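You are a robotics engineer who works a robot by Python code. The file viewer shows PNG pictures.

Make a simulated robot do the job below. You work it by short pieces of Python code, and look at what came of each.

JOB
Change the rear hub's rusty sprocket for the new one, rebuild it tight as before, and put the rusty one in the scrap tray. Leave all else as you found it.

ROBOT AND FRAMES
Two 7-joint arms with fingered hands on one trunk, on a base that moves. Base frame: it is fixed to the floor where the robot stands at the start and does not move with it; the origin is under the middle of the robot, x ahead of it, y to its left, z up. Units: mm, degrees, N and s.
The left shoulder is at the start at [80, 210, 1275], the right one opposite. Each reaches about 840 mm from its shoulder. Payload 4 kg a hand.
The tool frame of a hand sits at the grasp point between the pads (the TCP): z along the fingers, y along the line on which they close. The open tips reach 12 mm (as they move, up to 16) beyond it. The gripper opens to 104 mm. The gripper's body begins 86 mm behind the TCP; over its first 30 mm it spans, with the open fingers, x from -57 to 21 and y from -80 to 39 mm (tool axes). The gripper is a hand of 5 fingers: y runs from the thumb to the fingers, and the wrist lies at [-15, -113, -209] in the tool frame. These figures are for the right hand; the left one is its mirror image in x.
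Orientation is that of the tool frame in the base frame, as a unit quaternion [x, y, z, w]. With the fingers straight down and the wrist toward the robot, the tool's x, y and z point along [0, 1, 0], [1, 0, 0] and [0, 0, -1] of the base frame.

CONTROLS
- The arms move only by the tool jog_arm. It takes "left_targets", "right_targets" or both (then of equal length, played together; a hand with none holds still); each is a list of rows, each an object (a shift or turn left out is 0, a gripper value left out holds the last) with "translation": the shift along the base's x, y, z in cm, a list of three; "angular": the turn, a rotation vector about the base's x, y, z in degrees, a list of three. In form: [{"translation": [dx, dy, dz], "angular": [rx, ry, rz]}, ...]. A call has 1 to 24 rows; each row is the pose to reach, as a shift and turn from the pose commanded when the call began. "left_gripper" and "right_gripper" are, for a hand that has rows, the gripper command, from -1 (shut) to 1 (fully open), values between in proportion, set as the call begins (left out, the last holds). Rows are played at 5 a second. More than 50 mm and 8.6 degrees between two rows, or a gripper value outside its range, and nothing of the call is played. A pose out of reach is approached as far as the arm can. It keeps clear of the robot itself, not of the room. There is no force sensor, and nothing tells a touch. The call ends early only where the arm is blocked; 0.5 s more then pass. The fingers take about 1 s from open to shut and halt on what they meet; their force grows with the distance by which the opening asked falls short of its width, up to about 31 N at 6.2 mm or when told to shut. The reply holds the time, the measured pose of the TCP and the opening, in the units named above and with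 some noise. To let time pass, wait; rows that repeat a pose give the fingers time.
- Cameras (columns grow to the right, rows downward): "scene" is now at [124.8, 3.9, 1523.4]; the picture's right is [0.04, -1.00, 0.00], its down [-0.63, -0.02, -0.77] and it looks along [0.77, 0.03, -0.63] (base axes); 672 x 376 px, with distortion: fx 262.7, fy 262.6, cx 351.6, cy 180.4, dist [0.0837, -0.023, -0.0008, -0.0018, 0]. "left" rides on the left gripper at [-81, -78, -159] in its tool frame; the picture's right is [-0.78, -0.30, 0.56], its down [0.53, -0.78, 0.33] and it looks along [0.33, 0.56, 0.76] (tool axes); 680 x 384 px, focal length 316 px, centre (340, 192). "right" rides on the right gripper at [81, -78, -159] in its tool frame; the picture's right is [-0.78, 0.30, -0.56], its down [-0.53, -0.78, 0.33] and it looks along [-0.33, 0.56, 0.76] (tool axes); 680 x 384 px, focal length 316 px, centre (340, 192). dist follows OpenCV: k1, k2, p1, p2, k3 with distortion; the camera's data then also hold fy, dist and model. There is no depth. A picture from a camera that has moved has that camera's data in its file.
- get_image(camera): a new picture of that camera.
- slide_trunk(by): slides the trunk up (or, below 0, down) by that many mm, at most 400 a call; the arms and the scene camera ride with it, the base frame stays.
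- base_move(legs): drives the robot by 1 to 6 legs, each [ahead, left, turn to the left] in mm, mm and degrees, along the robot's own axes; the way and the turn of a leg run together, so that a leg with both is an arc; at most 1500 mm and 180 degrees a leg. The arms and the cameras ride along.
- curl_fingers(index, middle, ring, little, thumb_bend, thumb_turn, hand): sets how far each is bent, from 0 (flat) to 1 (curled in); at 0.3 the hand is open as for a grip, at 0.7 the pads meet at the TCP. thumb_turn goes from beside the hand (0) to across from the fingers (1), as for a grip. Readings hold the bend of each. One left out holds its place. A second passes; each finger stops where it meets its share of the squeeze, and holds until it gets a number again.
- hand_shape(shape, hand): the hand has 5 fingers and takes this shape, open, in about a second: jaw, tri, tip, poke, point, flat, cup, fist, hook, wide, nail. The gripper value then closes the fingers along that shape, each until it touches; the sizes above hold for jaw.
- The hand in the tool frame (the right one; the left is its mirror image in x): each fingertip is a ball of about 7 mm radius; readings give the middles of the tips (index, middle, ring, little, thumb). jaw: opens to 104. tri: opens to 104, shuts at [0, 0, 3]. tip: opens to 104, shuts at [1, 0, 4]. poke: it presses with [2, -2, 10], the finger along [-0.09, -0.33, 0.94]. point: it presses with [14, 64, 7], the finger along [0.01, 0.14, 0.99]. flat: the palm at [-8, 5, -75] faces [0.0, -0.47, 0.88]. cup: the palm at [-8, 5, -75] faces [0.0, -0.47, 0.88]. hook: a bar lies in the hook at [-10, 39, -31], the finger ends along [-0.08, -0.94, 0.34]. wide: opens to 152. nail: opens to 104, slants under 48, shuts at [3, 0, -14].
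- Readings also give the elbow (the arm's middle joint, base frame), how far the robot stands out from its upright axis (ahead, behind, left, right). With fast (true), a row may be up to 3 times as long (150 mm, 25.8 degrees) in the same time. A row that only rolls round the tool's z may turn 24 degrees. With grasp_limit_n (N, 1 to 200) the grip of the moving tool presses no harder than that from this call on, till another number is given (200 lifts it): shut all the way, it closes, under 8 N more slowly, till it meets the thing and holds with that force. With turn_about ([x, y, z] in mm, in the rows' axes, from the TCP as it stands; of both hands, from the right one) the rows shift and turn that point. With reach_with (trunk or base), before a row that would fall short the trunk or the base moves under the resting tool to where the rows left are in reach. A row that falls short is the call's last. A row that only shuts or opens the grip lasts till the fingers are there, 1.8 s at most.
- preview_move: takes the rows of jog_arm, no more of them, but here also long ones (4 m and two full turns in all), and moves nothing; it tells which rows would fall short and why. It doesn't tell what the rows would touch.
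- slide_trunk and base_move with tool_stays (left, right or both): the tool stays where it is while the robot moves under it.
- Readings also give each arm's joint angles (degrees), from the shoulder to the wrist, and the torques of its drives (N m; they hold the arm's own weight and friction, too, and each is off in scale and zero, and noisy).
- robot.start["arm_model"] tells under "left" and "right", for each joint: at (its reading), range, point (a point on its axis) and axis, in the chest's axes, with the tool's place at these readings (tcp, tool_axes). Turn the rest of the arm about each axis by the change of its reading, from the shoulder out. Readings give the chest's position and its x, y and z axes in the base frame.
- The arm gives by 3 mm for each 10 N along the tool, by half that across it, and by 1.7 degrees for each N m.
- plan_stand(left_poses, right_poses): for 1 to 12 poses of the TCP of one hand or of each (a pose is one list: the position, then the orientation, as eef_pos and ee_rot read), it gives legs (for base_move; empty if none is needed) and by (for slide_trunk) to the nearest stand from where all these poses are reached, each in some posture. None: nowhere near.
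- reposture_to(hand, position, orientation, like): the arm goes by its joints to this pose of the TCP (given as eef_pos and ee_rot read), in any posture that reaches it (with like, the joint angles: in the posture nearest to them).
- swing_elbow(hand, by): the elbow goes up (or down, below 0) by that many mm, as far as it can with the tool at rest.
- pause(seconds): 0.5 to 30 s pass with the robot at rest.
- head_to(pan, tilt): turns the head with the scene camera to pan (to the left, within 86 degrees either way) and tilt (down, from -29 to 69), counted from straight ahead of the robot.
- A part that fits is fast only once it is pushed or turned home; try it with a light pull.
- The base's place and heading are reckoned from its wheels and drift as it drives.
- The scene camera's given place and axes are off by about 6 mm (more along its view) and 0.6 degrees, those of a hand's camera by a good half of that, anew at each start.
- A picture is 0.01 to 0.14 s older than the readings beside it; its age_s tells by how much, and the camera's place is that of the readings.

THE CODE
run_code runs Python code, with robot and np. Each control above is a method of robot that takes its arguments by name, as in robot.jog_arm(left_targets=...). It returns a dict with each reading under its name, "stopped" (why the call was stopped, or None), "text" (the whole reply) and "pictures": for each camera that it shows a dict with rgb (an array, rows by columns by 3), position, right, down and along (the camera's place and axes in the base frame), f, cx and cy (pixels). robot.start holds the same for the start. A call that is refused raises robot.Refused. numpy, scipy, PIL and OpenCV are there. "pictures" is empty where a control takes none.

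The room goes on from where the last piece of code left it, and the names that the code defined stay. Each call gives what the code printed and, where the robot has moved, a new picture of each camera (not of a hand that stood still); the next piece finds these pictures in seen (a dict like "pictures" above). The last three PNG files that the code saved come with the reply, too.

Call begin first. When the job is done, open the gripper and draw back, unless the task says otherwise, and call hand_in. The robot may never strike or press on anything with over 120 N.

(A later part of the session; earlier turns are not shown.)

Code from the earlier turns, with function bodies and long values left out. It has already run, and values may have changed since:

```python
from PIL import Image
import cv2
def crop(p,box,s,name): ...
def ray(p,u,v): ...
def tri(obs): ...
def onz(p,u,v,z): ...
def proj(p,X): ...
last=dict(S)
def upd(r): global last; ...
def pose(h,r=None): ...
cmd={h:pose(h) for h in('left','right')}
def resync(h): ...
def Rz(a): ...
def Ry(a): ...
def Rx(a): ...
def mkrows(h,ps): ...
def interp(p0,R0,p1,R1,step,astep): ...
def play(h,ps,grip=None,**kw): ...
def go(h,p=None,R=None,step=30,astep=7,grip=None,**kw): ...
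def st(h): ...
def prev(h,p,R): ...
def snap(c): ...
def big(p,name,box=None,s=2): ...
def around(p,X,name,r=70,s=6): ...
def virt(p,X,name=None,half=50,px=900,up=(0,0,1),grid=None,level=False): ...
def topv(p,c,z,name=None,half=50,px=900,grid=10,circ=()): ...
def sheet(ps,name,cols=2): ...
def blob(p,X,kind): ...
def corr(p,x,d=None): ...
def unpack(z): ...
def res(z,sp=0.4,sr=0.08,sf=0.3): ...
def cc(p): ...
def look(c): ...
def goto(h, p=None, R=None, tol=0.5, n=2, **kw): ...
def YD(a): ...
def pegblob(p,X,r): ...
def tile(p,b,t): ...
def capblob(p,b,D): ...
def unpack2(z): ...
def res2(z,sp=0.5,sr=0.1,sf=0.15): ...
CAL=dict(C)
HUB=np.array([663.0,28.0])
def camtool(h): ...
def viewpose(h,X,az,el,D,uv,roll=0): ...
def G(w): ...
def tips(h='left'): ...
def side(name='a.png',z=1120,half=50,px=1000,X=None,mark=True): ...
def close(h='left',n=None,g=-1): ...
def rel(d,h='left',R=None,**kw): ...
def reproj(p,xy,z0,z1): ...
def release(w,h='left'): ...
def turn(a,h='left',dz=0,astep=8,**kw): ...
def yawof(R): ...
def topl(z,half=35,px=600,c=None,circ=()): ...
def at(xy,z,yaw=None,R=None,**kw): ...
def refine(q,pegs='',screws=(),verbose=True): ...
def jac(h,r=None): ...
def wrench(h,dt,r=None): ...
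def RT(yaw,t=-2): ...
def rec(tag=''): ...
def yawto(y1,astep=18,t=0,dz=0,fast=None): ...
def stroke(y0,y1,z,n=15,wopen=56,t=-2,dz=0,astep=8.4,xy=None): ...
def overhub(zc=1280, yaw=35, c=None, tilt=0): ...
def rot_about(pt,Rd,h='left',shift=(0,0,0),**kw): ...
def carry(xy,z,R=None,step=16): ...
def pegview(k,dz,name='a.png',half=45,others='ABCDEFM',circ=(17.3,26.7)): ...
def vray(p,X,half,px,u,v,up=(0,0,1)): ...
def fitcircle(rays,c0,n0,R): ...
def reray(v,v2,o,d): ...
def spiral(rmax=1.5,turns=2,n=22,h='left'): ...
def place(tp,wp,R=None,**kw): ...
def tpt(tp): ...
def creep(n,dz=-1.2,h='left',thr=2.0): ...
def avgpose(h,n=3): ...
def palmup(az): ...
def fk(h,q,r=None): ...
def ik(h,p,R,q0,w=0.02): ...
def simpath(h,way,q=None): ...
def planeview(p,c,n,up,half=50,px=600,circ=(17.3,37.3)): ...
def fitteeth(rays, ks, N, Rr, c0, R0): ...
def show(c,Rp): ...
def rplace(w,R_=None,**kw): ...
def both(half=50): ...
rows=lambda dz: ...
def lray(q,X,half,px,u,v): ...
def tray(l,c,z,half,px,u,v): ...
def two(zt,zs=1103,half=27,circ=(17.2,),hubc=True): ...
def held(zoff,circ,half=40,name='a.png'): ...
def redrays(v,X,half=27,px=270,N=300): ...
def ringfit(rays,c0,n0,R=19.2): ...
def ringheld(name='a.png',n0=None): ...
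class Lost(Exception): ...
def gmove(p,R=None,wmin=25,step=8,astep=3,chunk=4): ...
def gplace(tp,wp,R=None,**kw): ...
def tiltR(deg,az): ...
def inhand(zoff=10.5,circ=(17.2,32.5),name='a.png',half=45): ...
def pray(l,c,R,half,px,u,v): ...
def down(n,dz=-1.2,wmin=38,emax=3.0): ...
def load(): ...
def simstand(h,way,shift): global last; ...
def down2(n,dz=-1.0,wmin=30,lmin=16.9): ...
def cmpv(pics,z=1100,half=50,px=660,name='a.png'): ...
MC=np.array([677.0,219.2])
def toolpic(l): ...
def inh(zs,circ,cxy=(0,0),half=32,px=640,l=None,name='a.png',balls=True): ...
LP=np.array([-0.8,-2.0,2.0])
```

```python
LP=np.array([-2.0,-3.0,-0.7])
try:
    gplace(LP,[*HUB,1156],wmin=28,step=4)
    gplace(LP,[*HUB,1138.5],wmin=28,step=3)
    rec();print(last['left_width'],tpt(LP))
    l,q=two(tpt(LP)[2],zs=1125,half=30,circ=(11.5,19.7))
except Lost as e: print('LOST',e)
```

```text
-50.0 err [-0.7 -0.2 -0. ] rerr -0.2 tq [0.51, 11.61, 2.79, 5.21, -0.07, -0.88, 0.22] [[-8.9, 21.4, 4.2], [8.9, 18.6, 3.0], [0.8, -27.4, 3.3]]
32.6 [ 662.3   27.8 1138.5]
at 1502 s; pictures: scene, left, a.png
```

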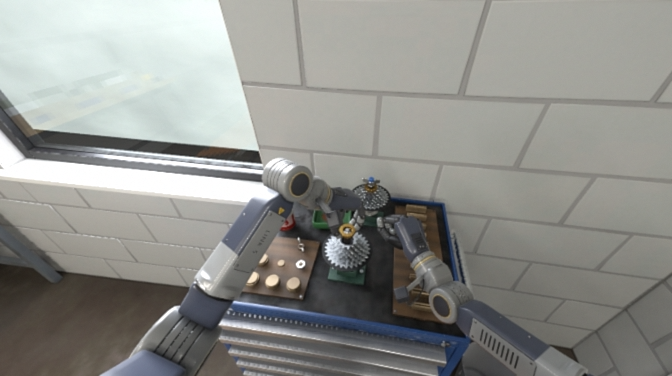

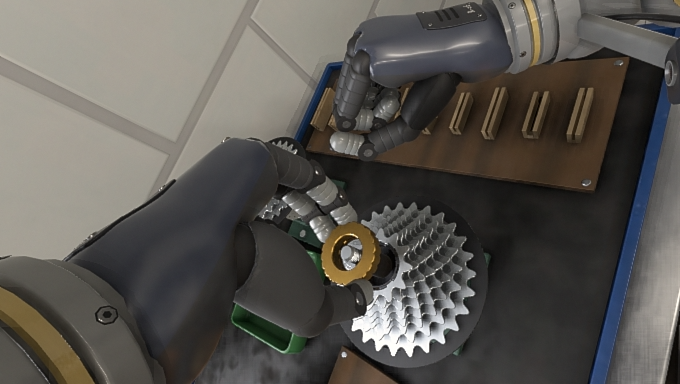

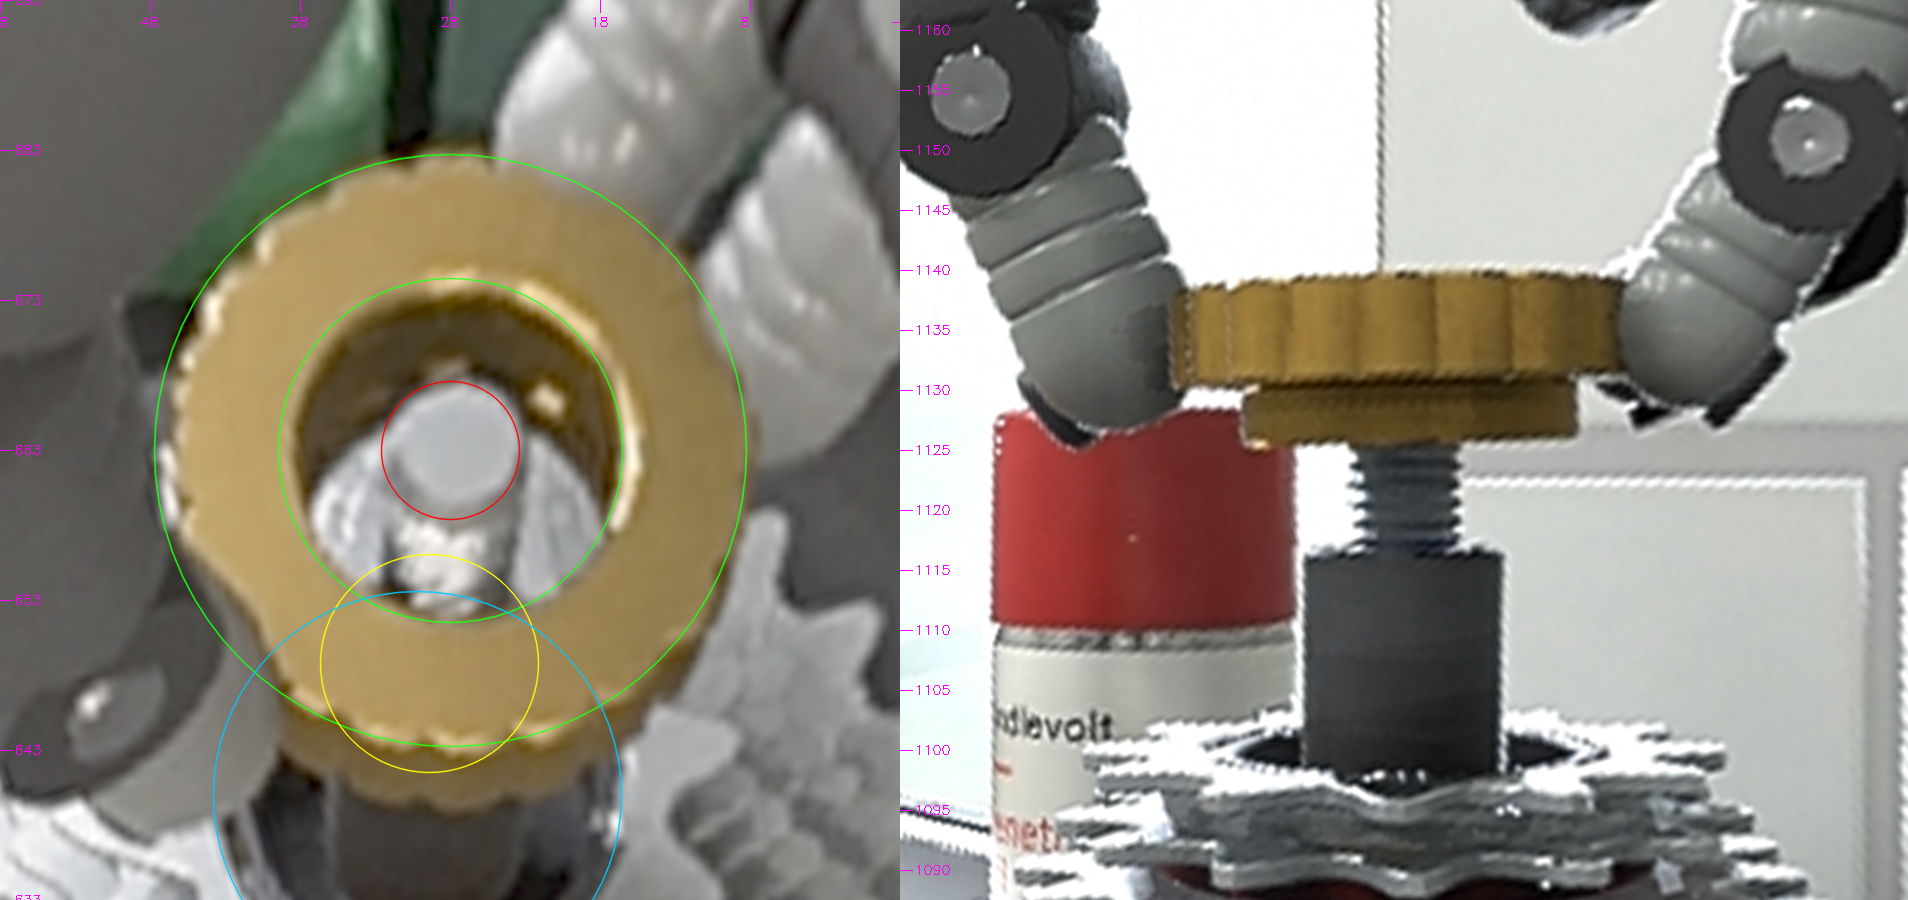

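```python
R0=cmd['left'][1]
LP=LP+R0.inv().apply([-0.4,-0.55,0]);print(LP)
try:
    gplace(LP,[*HUB,1136],RT(-50,-0.2),wmin=28,step=3)
    gplace(LP,[*HUB,1116.5],wmin=28,step=2.5)
    rec();print(last['left_width'],tpt(LP),load())
    l,q=two(tpt(LP)[2],zs=1110,half=30,circ=(11.5,19.7))
except Lost as e: print('LOST',e)
```

```text
[-2.66 -2.84 -0.69]
 -50.0 err [ 0.2 -0.3 -0.6] rerr 0.1 tq [-0.01, 11.45, 2.72, 5.06, 0.04, -0.89, 0.2] [[-8.9, 21.4, 4.2], [8.9, 18.6, 3.0], [0.8, -27.4, 3.3]]
32.6 [ 663.2   27.7 1115.9] 12.39
at 1504 s; pictures: scene, left, a.png
```

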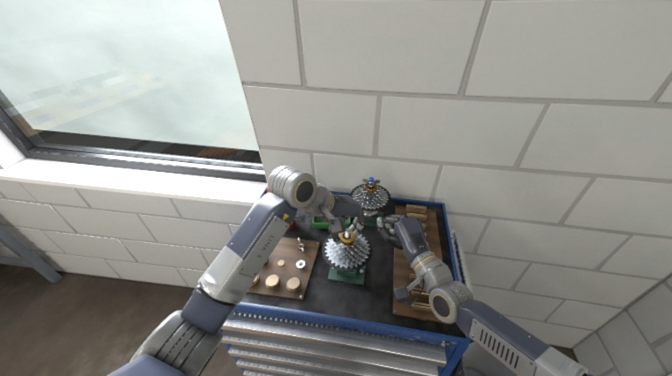

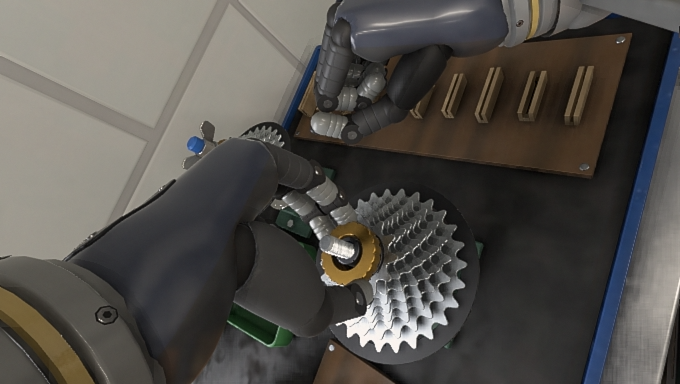

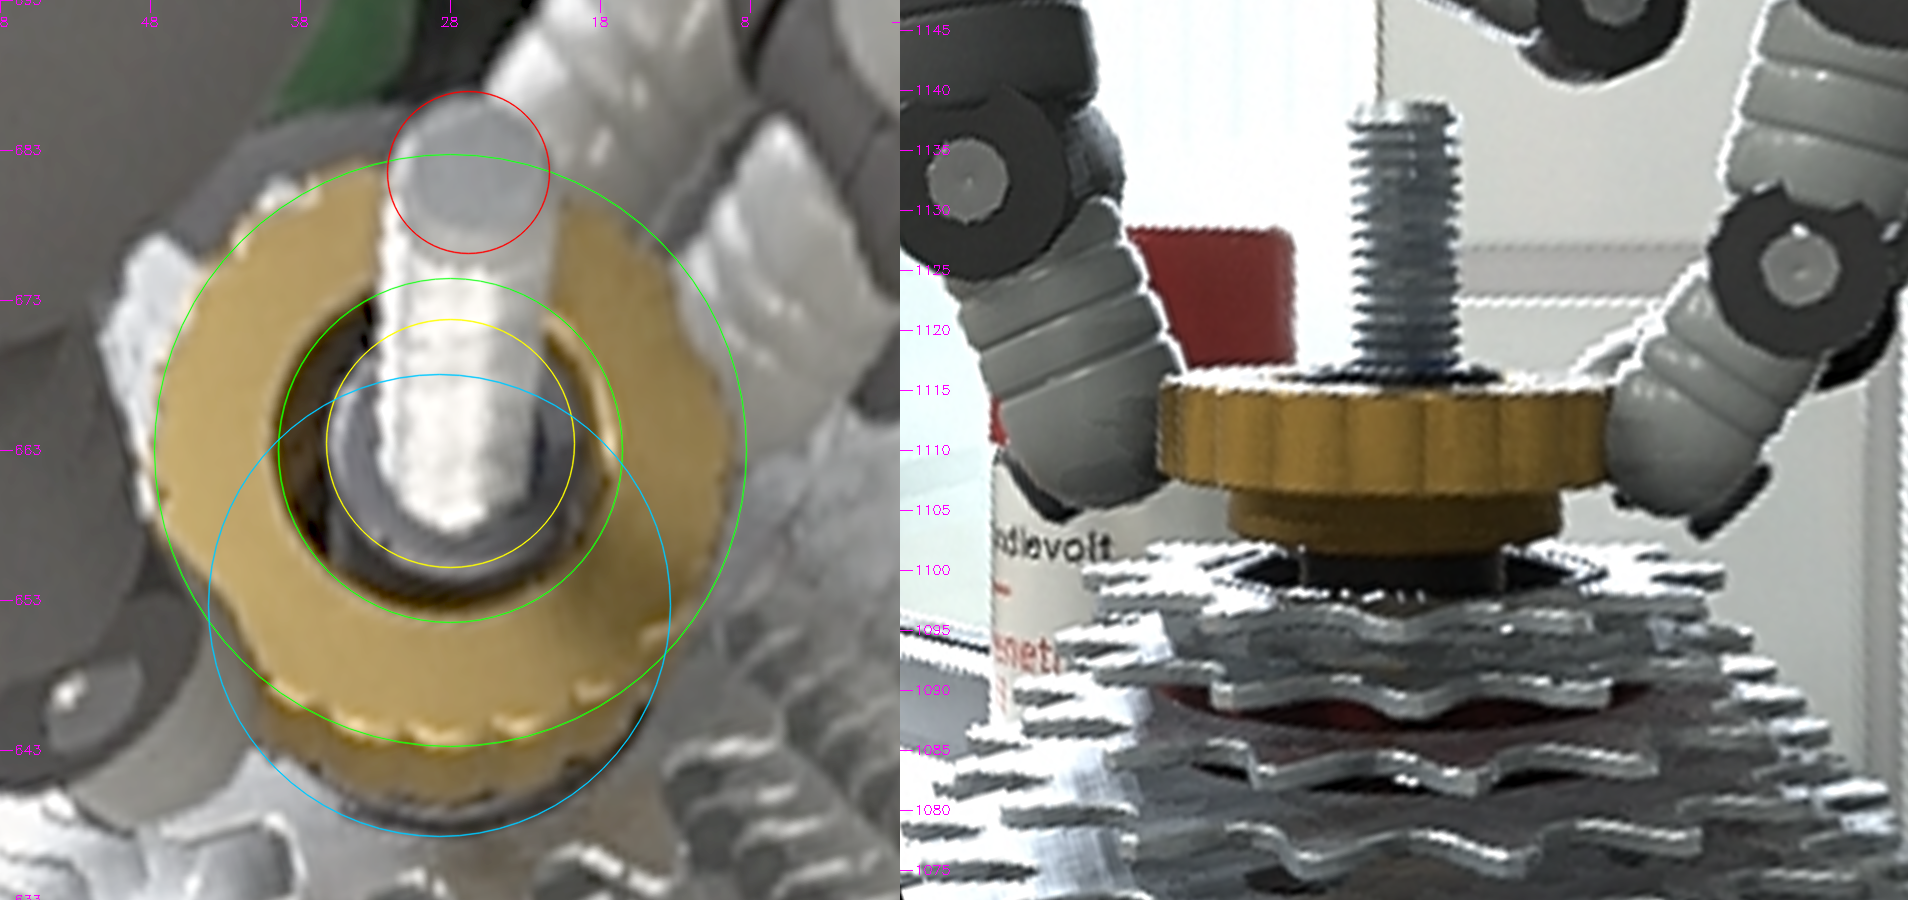

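```python
R0=cmd['left'][1]
LP=LP+R0.inv().apply([0.4,0.9,0]);print(LP)
gplace(LP,[*HUB,1116],RT(-50,-0.5),wmin=28,step=3);print(load())
for i in range(4):
    rel([0,0,-1]);rec();print('   load %.1f'%load(),tpt(LP),last['left_width'])
l,q=two(tpt(LP)[2],zs=1110,half=30,circ=(11.5,19.7))
```

```text
[-1.78 -3.27 -0.7 ]
12.49
 -50.0 err [-0.6  0.4  0.8] rerr 0.1 tq [0.44, 11.57, 2.65, 5.43, 0.0, -0.75, 0.26] [[-8.9, 21.4, 4.2], [8.9, 18.6, 3.0], [0.8, -27.4, 3.3]]
   load 12.7 [ 662.4   28.4 1115.8] 32.6
 -50.0 err [0.5 0.7 1.4] rerr 0.1 tq [0.34, 11.57, 3.02, 5.57, 0.04, -0.8, 0.23] [[-8.9, 21.4, 4.2], [8.9, 18.6, 3.0], [0.8, -27.4, 3.3]]
   load 13.0 [ 663.5   28.7 1115.4] 32.6
 -50.0 err [0.5 0.7 0.2] rerr 0.1 tq [0.51, 10.84, 2.73, 5.27, -0.12, -0.93, 0.23] [[-8.9, 21.4, 4.2], [8.9, 18.6, 3.0], [-0.5, -27.7, 3.5]]
   load 11.7 [ 663.5   28.7 1113.2] 32.6
 -50.0 err [0.5 0.9 1.2] rerr 0.1 tq [0.9, 10.63, 2.86, 5.33, -0.12, -0.77, 0.23] [[-8.9, 21.4, 4.2], [8.9, 18.6, 3.0], [-0.1, -26.7, 3.0]]
   load 11.9 [ 663.5   28.9 1113.2] 32.6
at 1507 s; pictures: scene, a.png
```

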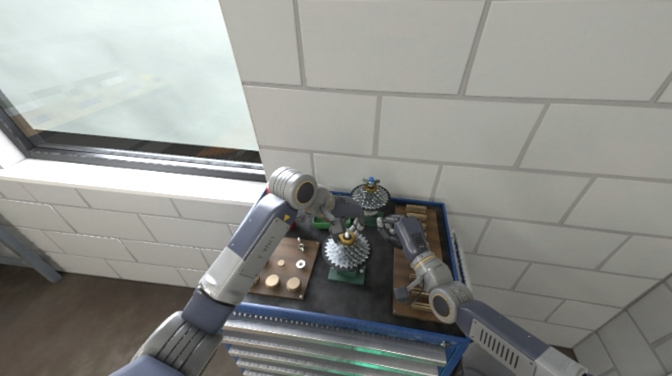

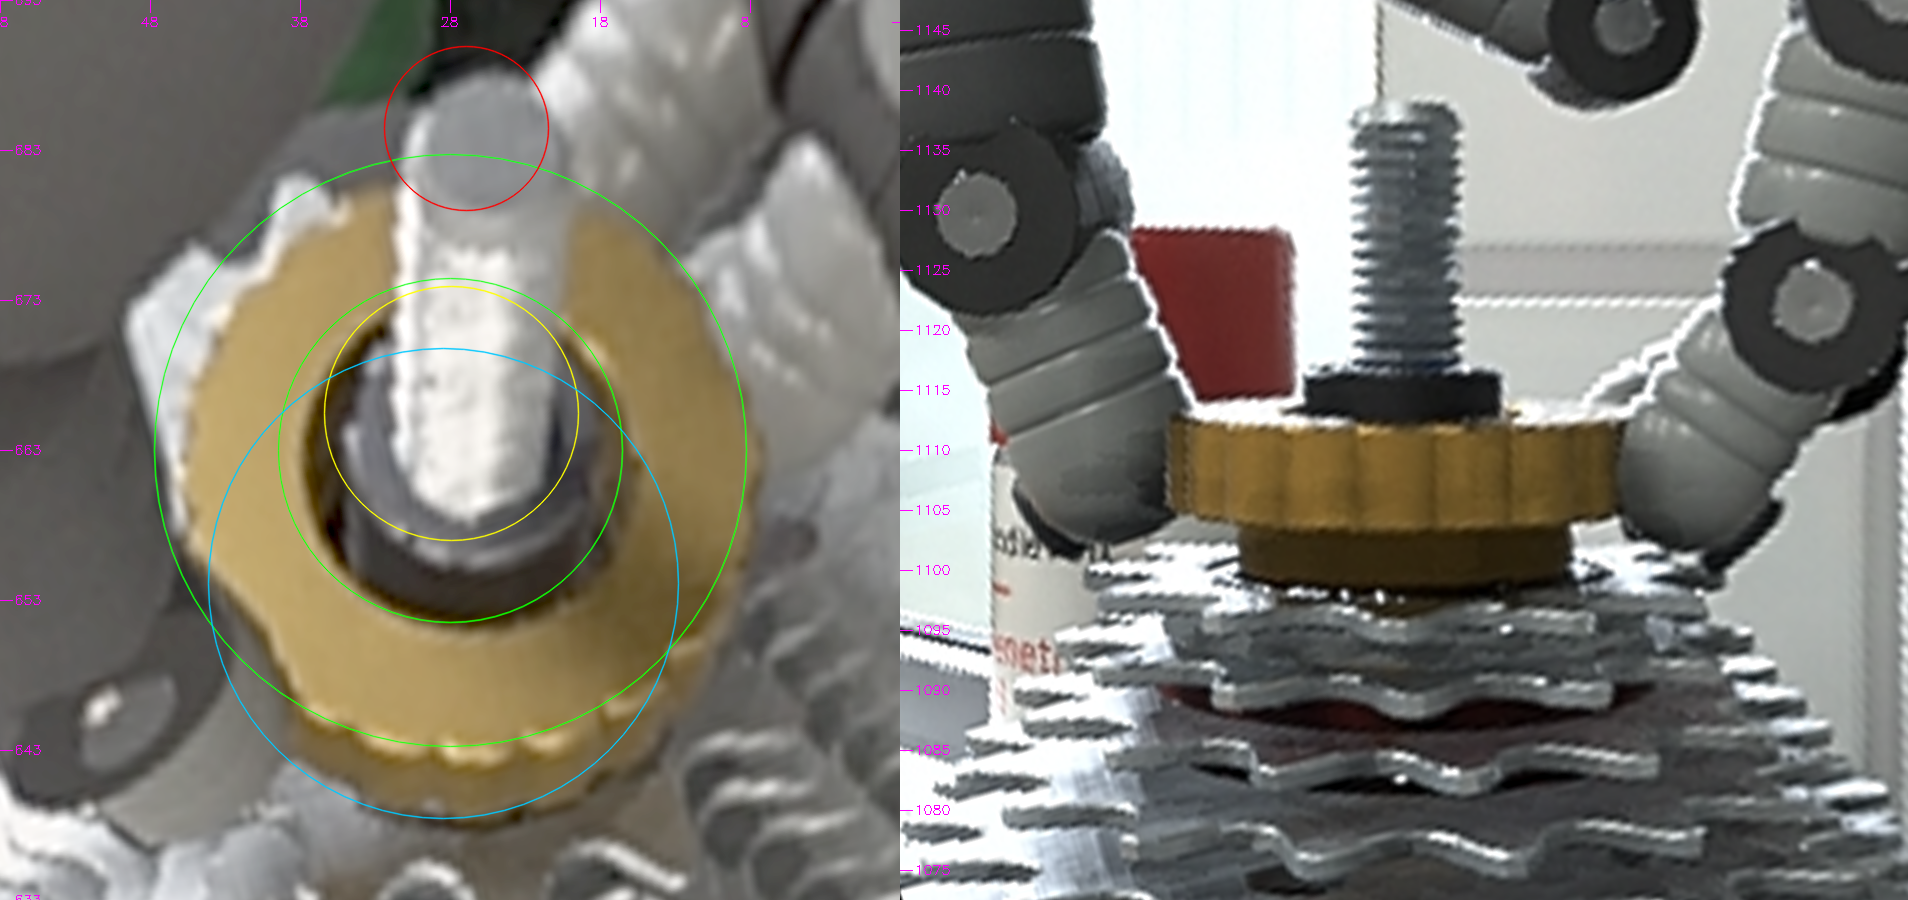

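```python
def spin(y1,tp,dz=0,t=-0.5,astep=6,chunk=4,wmin=0,verbose=True,**kw):
    p0,R0=cmd['left'];c=p0+R0.apply(tp);y0=yawof(R0);n=max(1,int(np.ceil(abs(y1-y0)/astep)))
    ps=[]
    for i in range(1,n+1):
        R=RT(y0+(y1-y0)*i/n,t);ps.append((c+[0,0,dz*i/n]-R.apply(tp),R))
    for i in range(0,n,chunk):
        r=play('left',ps[i:i+chunk],**kw)
        if verbose: rec();print('     w',last['left_width'],'load %.1f'%load())
        if r.get('stopped') or last['left_width']<wmin: print('halt');return False
    return True
rel([0,0,-0.4])
spin(-112,LP,dz=-0.2,wmin=28)
l,q=two(tpt(LP)[2],zs=1110,half=30,circ=(11.5,19.7))
```

```text
-72.5 err [ 0.6 -0.5  1.6] rerr 0.2 tq [0.41, 11.5, 2.75, 4.47, -0.09, -0.36, 0.13] [[-8.9, 21.4, 4.2], [8.9, 18.6, 3.0], [-1.3, -26.5, 3.3]]
     w 32.2 load 13.5
 -95.1 err [-0.3  0.7  2. ] rerr 0.3 tq [0.08, 12.35, 2.0, 4.24, 0.29, 0.09, 0.16] [[-8.9, 21.4, 4.2], [8.9, 18.6, 3.0], [-0.7, -26.9, 3.2]]
     w 32.4 load 14.5
 -112.0 err [0.8 0.3 1.8] rerr -0.0 tq [0.02, 13.11, 1.69, 4.22, 0.19, 0.16, 0.21] [[-8.9, 21.4, 4.2], [8.9, 18.6, 3.0], [-0.7, -26.9, 3.2]]
     w 32.4 load 15.1
at 1510 s; pictures: scene, left, a.png
```

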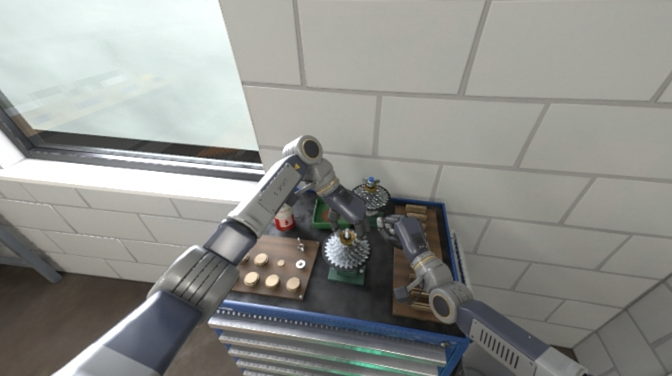

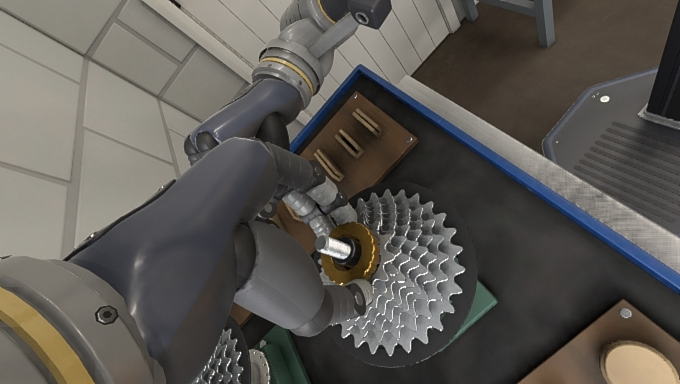

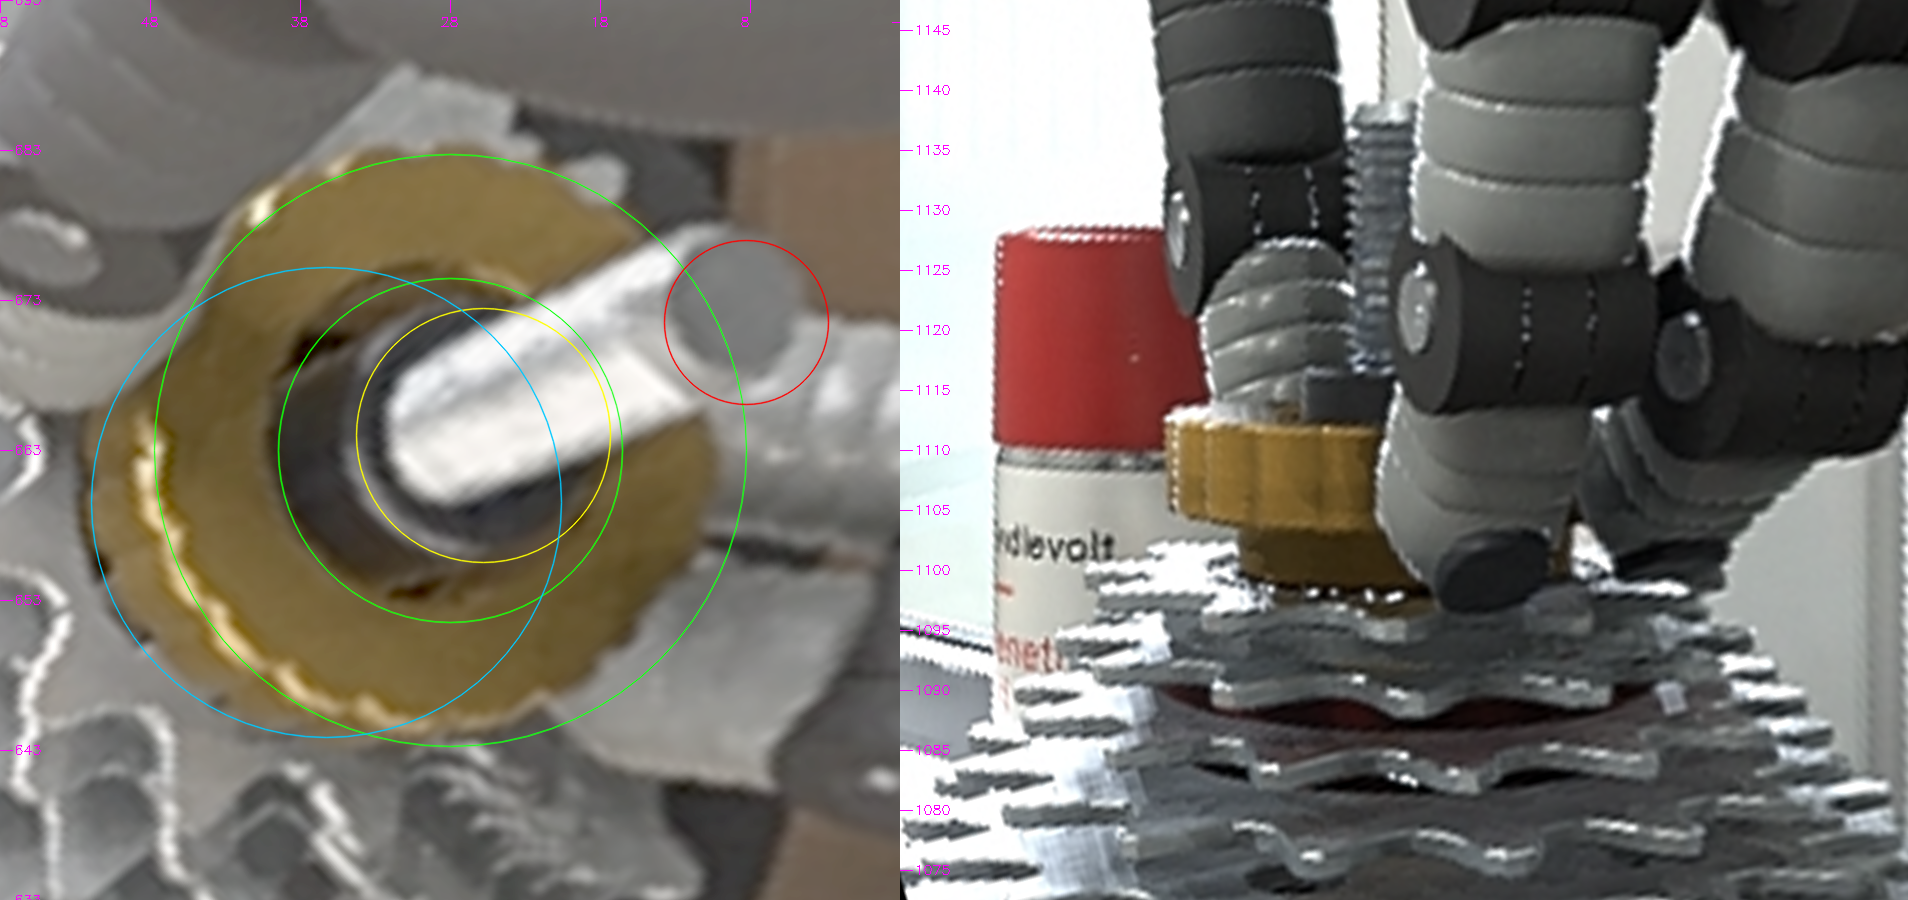

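```python
release(56);at(HUB,1114.5,step=3)
def ringview(name='a.png',z=1110,half=26,px=780):
    q=look('right');im=virt(q,[*HUB,z],half=half,px=px,grid=5,level=True);return q,im
yawto(-50,8.4,-1);qa,ia=ringview()
stroke(65,-115,1113.5,n=12,t=-1,dz=-0.5)
yawto(-50,8.4,-1);qb,ib=ringview()
Image.fromarray(np.hstack([ia,ib])).save('a.png')
```

```text
t: 1515.9
left_eef_pos: [663.0, 30.1, 1114.9]
left_ee_rot: [0.875, 0.484, 0.004, 0.006]
left_width: 55.5
left_shape: tri
left_bend: [0.48, 0.48, 0.95, 0.96, 0.49, 1.0]
left_fingertips: [[-8.6, 34.7, 4.4], [9.4, 35.2, 3.8], [24.9, -6.7, -55.0], [36.3, -7.8, -61.7], [0.5, -36.0, 3.0]]
left_joint angles: [-5.2, 37.0, -15.6, 88.4, -163.8, 86.1, 173.2]
left_joint torques: [0.46, 11.53, 1.23, 5.63, -0.11, -0.82, 0.24]
left_elbow: [351.7, 209.2, 1137.8]
left hand out of reach, approached as far as the arm can: row 3 (row 3: joint 5, 7 at its end (1 is at the shoulder); short by 1.0 mm and 7.0 degrees
w 31.9 31.0 err [ 1.7 -1.4  1. ] tips [-9.4, 22.2, 4.0] [8.9, 21.8, 4.4] [-0.6, -24.6, 3.0] tq [0.51, 14.98, 1.37, 5.39, 0.53, 0.85, 0.26]
at 1524 s; pictures: scene, left, a.png
```

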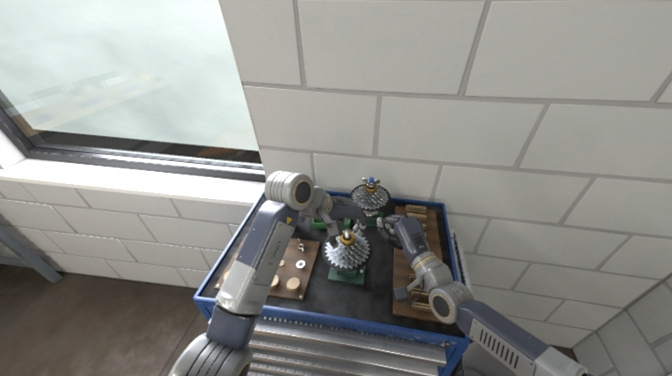

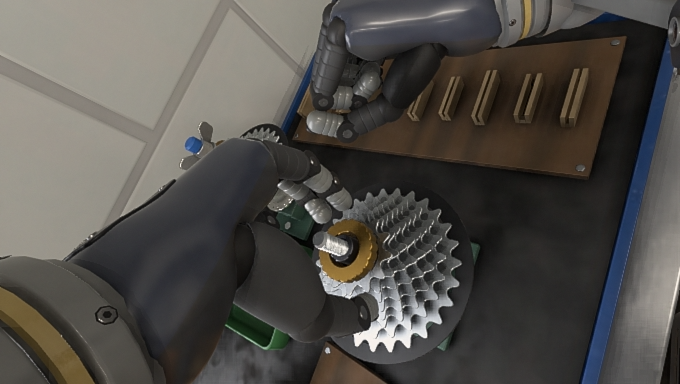

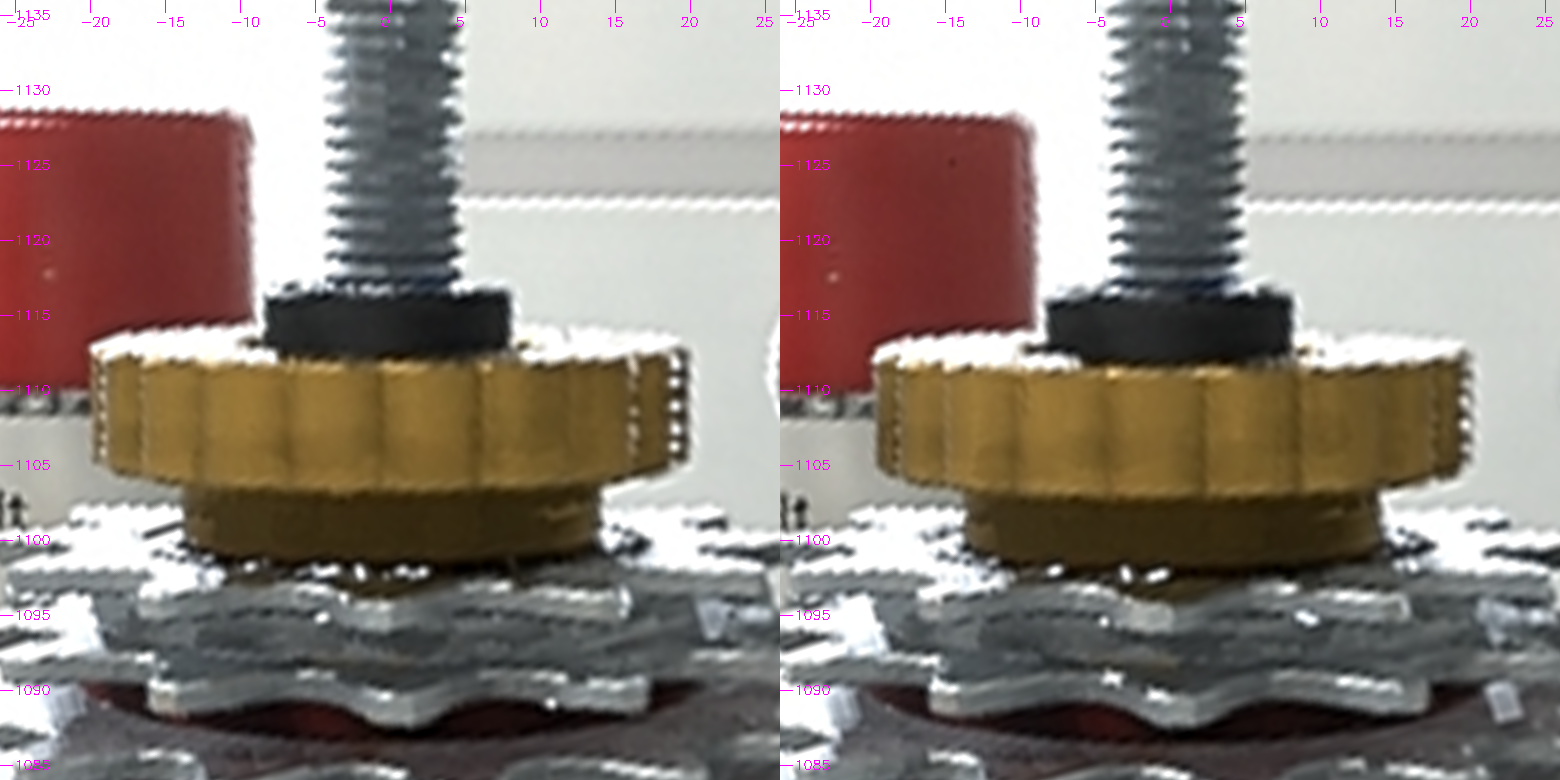

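```python
rel([0,0,40],step=10);rel([0,0,120],step=30)
at([650,60],1275,R=YD(-30))
st('left')
q0=np.array([26.7,100.5,-98.0,89.9,74.9,-53.3,45.4])
qq,e=ik('left',np.array([650,60,1275.]),YD(-30),q0);print(qq,e)
r=upd(robot.reposture_to(hand='left',position=[650,60,1275],orientation=list(YD(-30).as_quat()),like=[float(x) for x in qq]))
print(r['text'][:300]);cmd['left']=(np.array([650,60,1275.]),YD(-30));st('left')
```

```text
left t 1528.7 pos [ 651.5   64.4 1273.3] err [ 0.8  2.9 -2. ] rot err [-0.6 -0.2 -0.9] w 56.0 q [-8.6, 58.3, -4.7, 91.6, -163.3, 112.6, 173.2]
[ 34.13 106.56 -86.37  90.73  88.07 -60.81  31.94] 0.005961357033597839
t: 1535.2
left_eef_pos: [650.6, 60.3, 1274.5]
left_ee_rot: [0.865, 0.502, 0.001, 0.001]
left_width: 55.8
left_shape: tri
left_bend: [0.48, 0.48, 0.95, 0.96, 0.48, 1.0]
left_fingertips: [[-8.4, 35.2, 3.5], [7.8, 35.4, 4.5], [25.1, -7.5, -54.6], [36.3, -8.3, -61.9], [0.0, -35.9, 2.4]]
left_joint angle
left t 1535.2 pos [ 650.6   60.3 1274.5] err [ 0.6  0.3 -0.5] rot err [-0.  -0.2  0.3] w 55.8 q [34.2, 103.5, -83.6, 91.8, 84.4, -63.7, 32.9]
at 1535 s; pictures: scene, left
```

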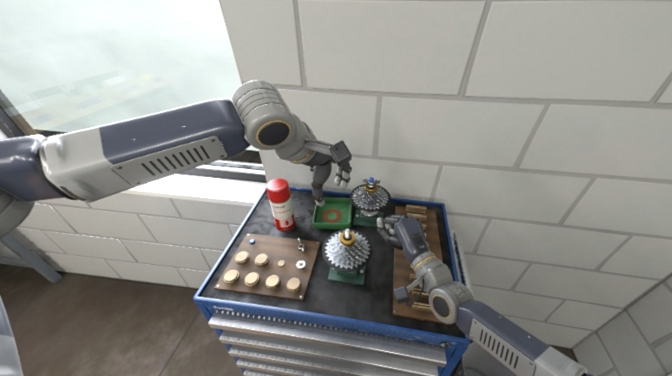

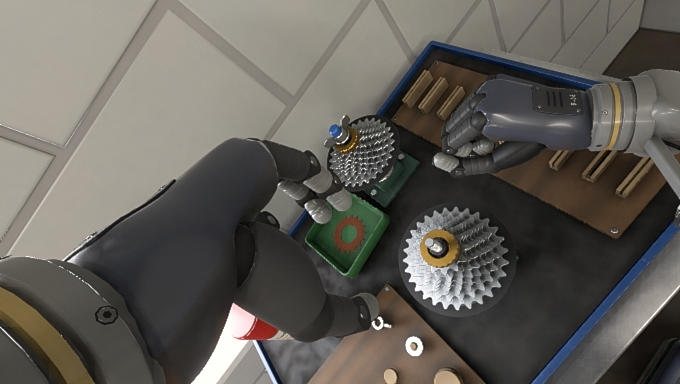

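```python
OFFL=np.zeros(3)
at(HUB,1200,R=RT(-50,-1),step=25);at(HUB,1160,step=20)
pa=avgpose('left',4);OFFL=-(pa-cmd['left'][0])*0.8;print(OFFL)
at(HUB,1125,step=10);at(HUB,1114.5,step=4);st('left')
p0=cmd['left'][0]
for ys in ([-30,0,30,65],[-80,-115]):
    print(robot.preview_move(left_targets=mkrows('left',[(p0,RT(y,-1)) for y in ys]))['text'][:300])
l,q=two(1113,zs=1110,half=36,circ=(11.5,19.7))
```

```text
[ 0.38  1.26 -0.46]
left t 1542.0 pos [ 663.2   30.4 1114.4] err [-0.2  1.1  0.4] rot err [-0.1  0.1  0.1] w 55.8 q [29.9, 82.3, -95.2, 83.0, 79.9, -45.9, 5.2]
every row is in reach
left fingertips at the last pose, as now bent (base frame): [[686.0, 57.0, 1111.0], [671.0, 64.0, 1111.0], [637.0, 33.0, 1169.0], [627.0, 36.0, 1176.0], [648.0, -3.0, 1110.0]]
every row is in reach
left fingertips at the last pose, as now bent (base frame): [[640.0, 1.0, 1111.0], [656.0, -6.0, 1111.0], [689.0, 26.0, 1169.0], [700.0, 22.0, 1176.0], [679.0, 62.0, 1110.0]]
at 1542 s; pictures: scene, left, a.png
```

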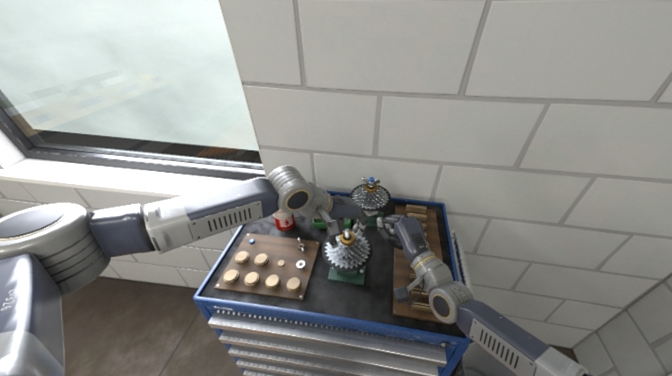

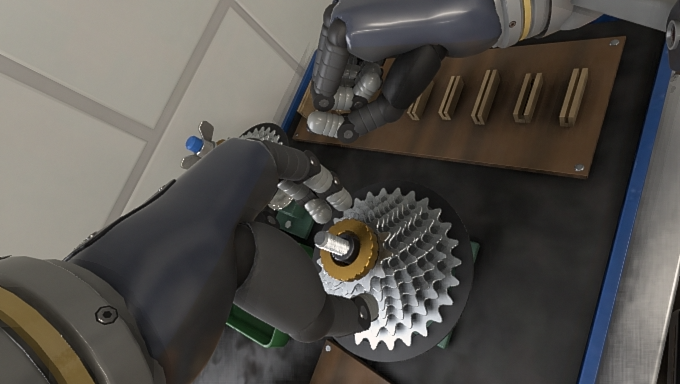

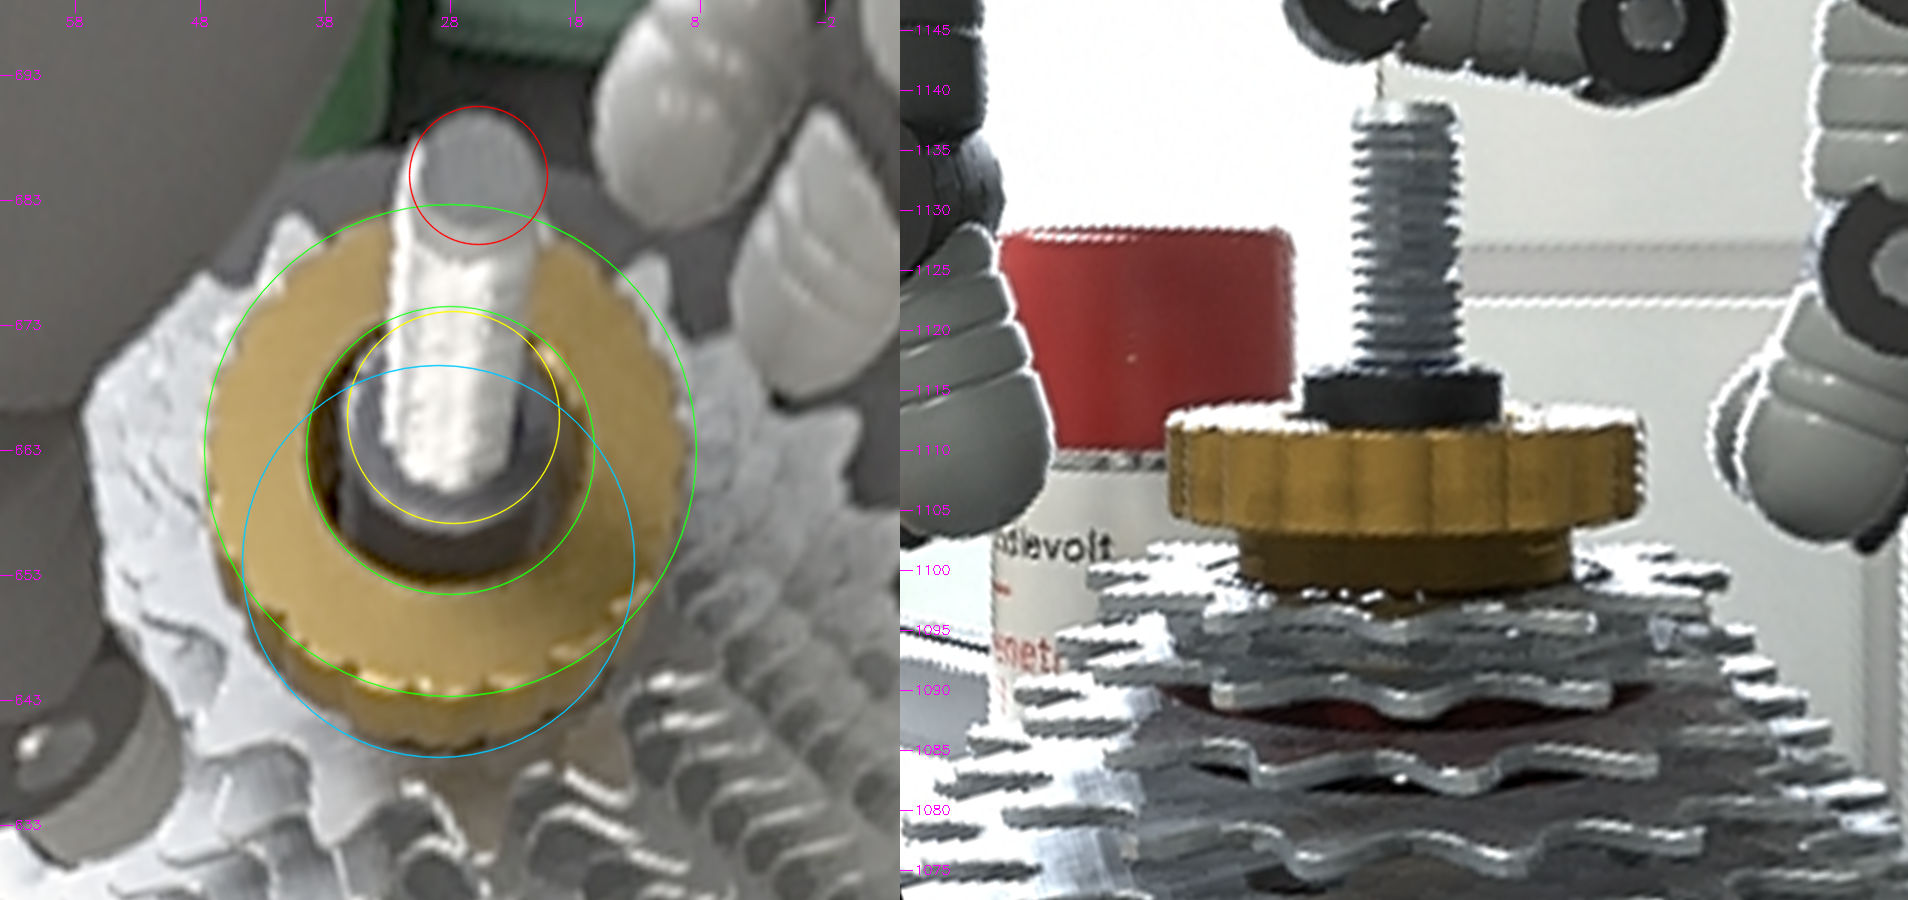

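```python
OFFL=np.array([0.6,-0.3,-0.4])
at(HUB,1114.3,step=3)
ims=[]
for k in range(3):
    stroke(65,-115,1114.2-0.5*k,n=12,t=-1.5,dz=-0.5)
    print(last['left_joint angles'])
    yawto(-50,8.4,-1.5);ims.append(ringview(px=650)[1])
Image.fromarray(np.hstack(ims)).save('a.png')
```

```text
w 31.5 30.7 err [-0.6 -1.5 -0.6] tips [-8.7, 22.0, 3.8] [7.7, 21.4, 3.9] [-0.9, -26.0, 3.1] tq [0.93, 16.35, 4.08, 2.28, 0.59, 0.36, 0.13]
[11.4, 78.9, -80.6, 41.8, 113.9, -85.4, -87.5]
w 33.5 30.9 err [ 0.9 -0.8 -0.3] tips [-9.6, 22.1, 4.0] [8.5, 21.7, 4.0] [-0.2, -26.2, 2.9] tq [0.82, 16.23, 4.69, 1.55, 0.45, 0.12, 0.17]
[11.5, 79.2, -82.3, 41.3, 115.7, -84.7, -88.7]
w 34.6 33.7 err [ 1.4  0.3 -0.2] tips [-8.1, 23.1, 2.3] [8.3, 23.2, 4.2] [-0.4, -25.3, 3.5] tq [1.24, 16.39, 4.07, 2.42, 0.52, 0.29, 0.23]
[11.7, 79.4, -82.5, 41.4, 116.2, -84.7, -88.5]
at 1586 s; pictures: scene, a.png
```

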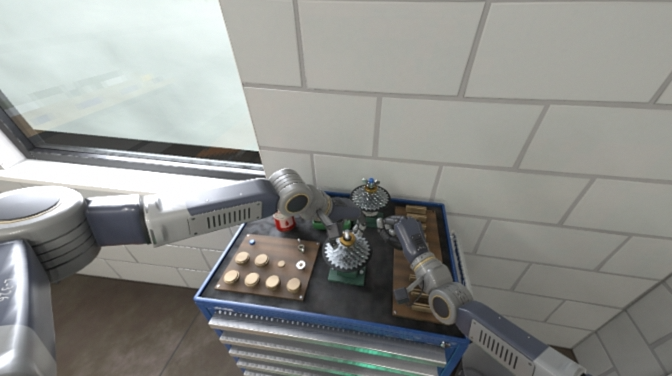

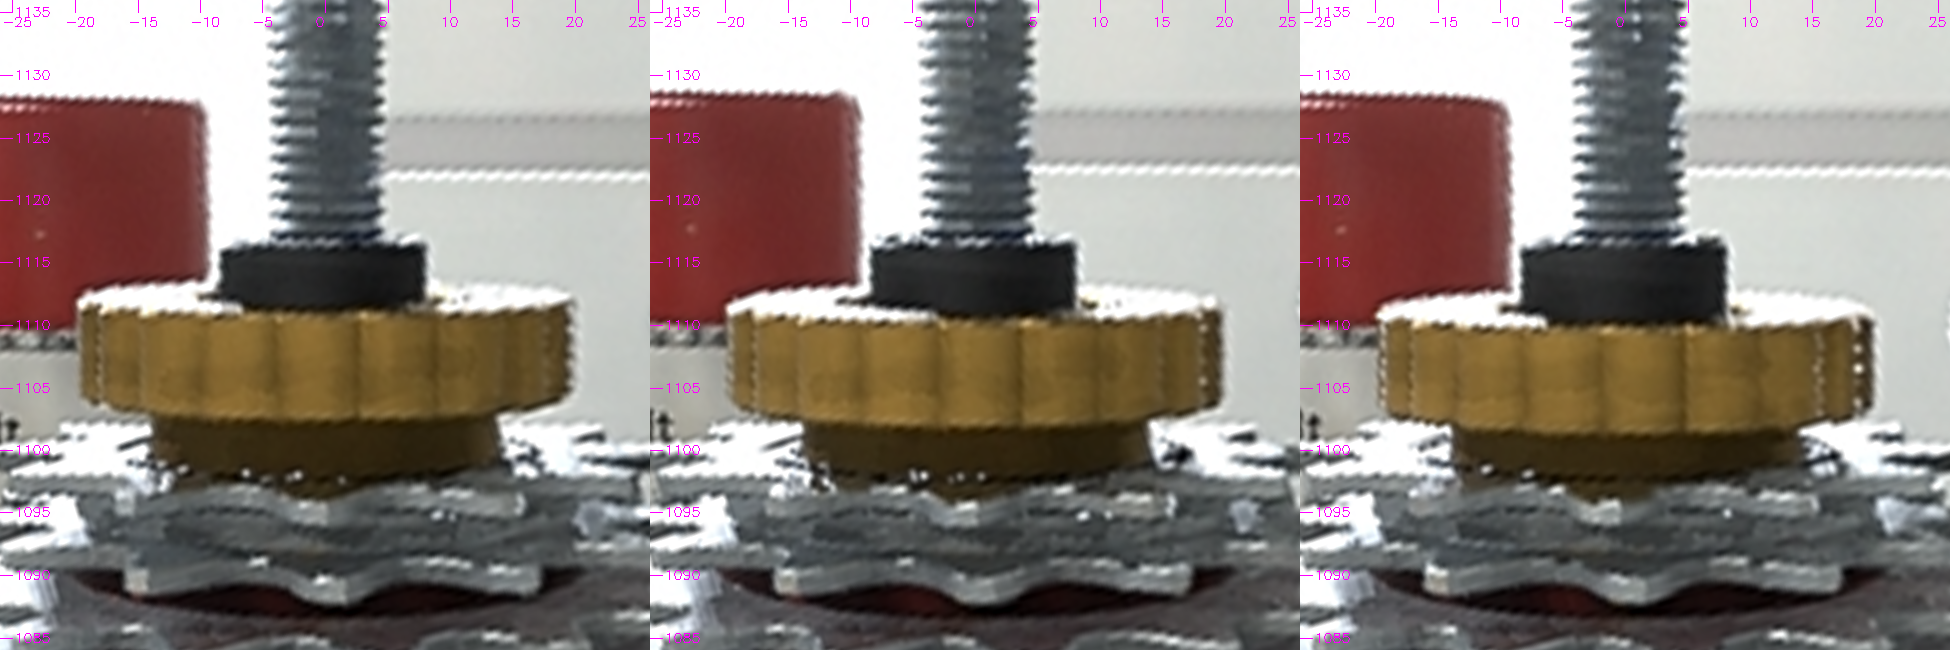

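```python
ims=[]
for k in range(4):
    stroke(65,-115,max(1112.6,1112.9-0.3*k),n=12,t=-1.5,dz=-0.3)
    if k>=1: yawto(-50,8.4,-1.5);ims.append(ringview(px=650)[1])
Image.fromarray(np.hstack(ims)).save('a.png')
```

```text
w 29.2 26.2 err [-0.6 -0.9 -1.3] tips [-8.3, 20.4, 4.2] [9.7, 19.1, 4.5] [0.8, -21.1, 3.0] tq [1.14, 14.43, 3.75, 1.82, 0.17, 0.31, 0.21]
w 35.9 28.2 err [ 0.1 -0.5  1.3] tips [-9.2, 20.1, 3.9] [8.9, 20.0, 3.1] [-1.7, -22.7, 1.8] tq [0.02, 15.09, 3.83, 2.57, 0.5, 0.41, 0.17]
w 32.5 24.7 err [ 0.9 -1.3 -0.4] tips [-9.6, 19.1, 4.2] [9.5, 18.7, 3.8] [-0.5, -21.3, 3.0] tq [0.4, 14.04, 3.05, 1.75, 0.25, -0.43, 0.21]
w 32.8 23.7 err [-0.6 -0.2  0.1] tips [-10.3, 18.3, 4.9] [10.4, 18.9, 3.8] [-0.8, -21.7, 3.3] tq [0.96, 13.75, 3.24, 1.8, 0.32, 0.12, 0.16]
at 1639 s; pictures: scene, a.png
```

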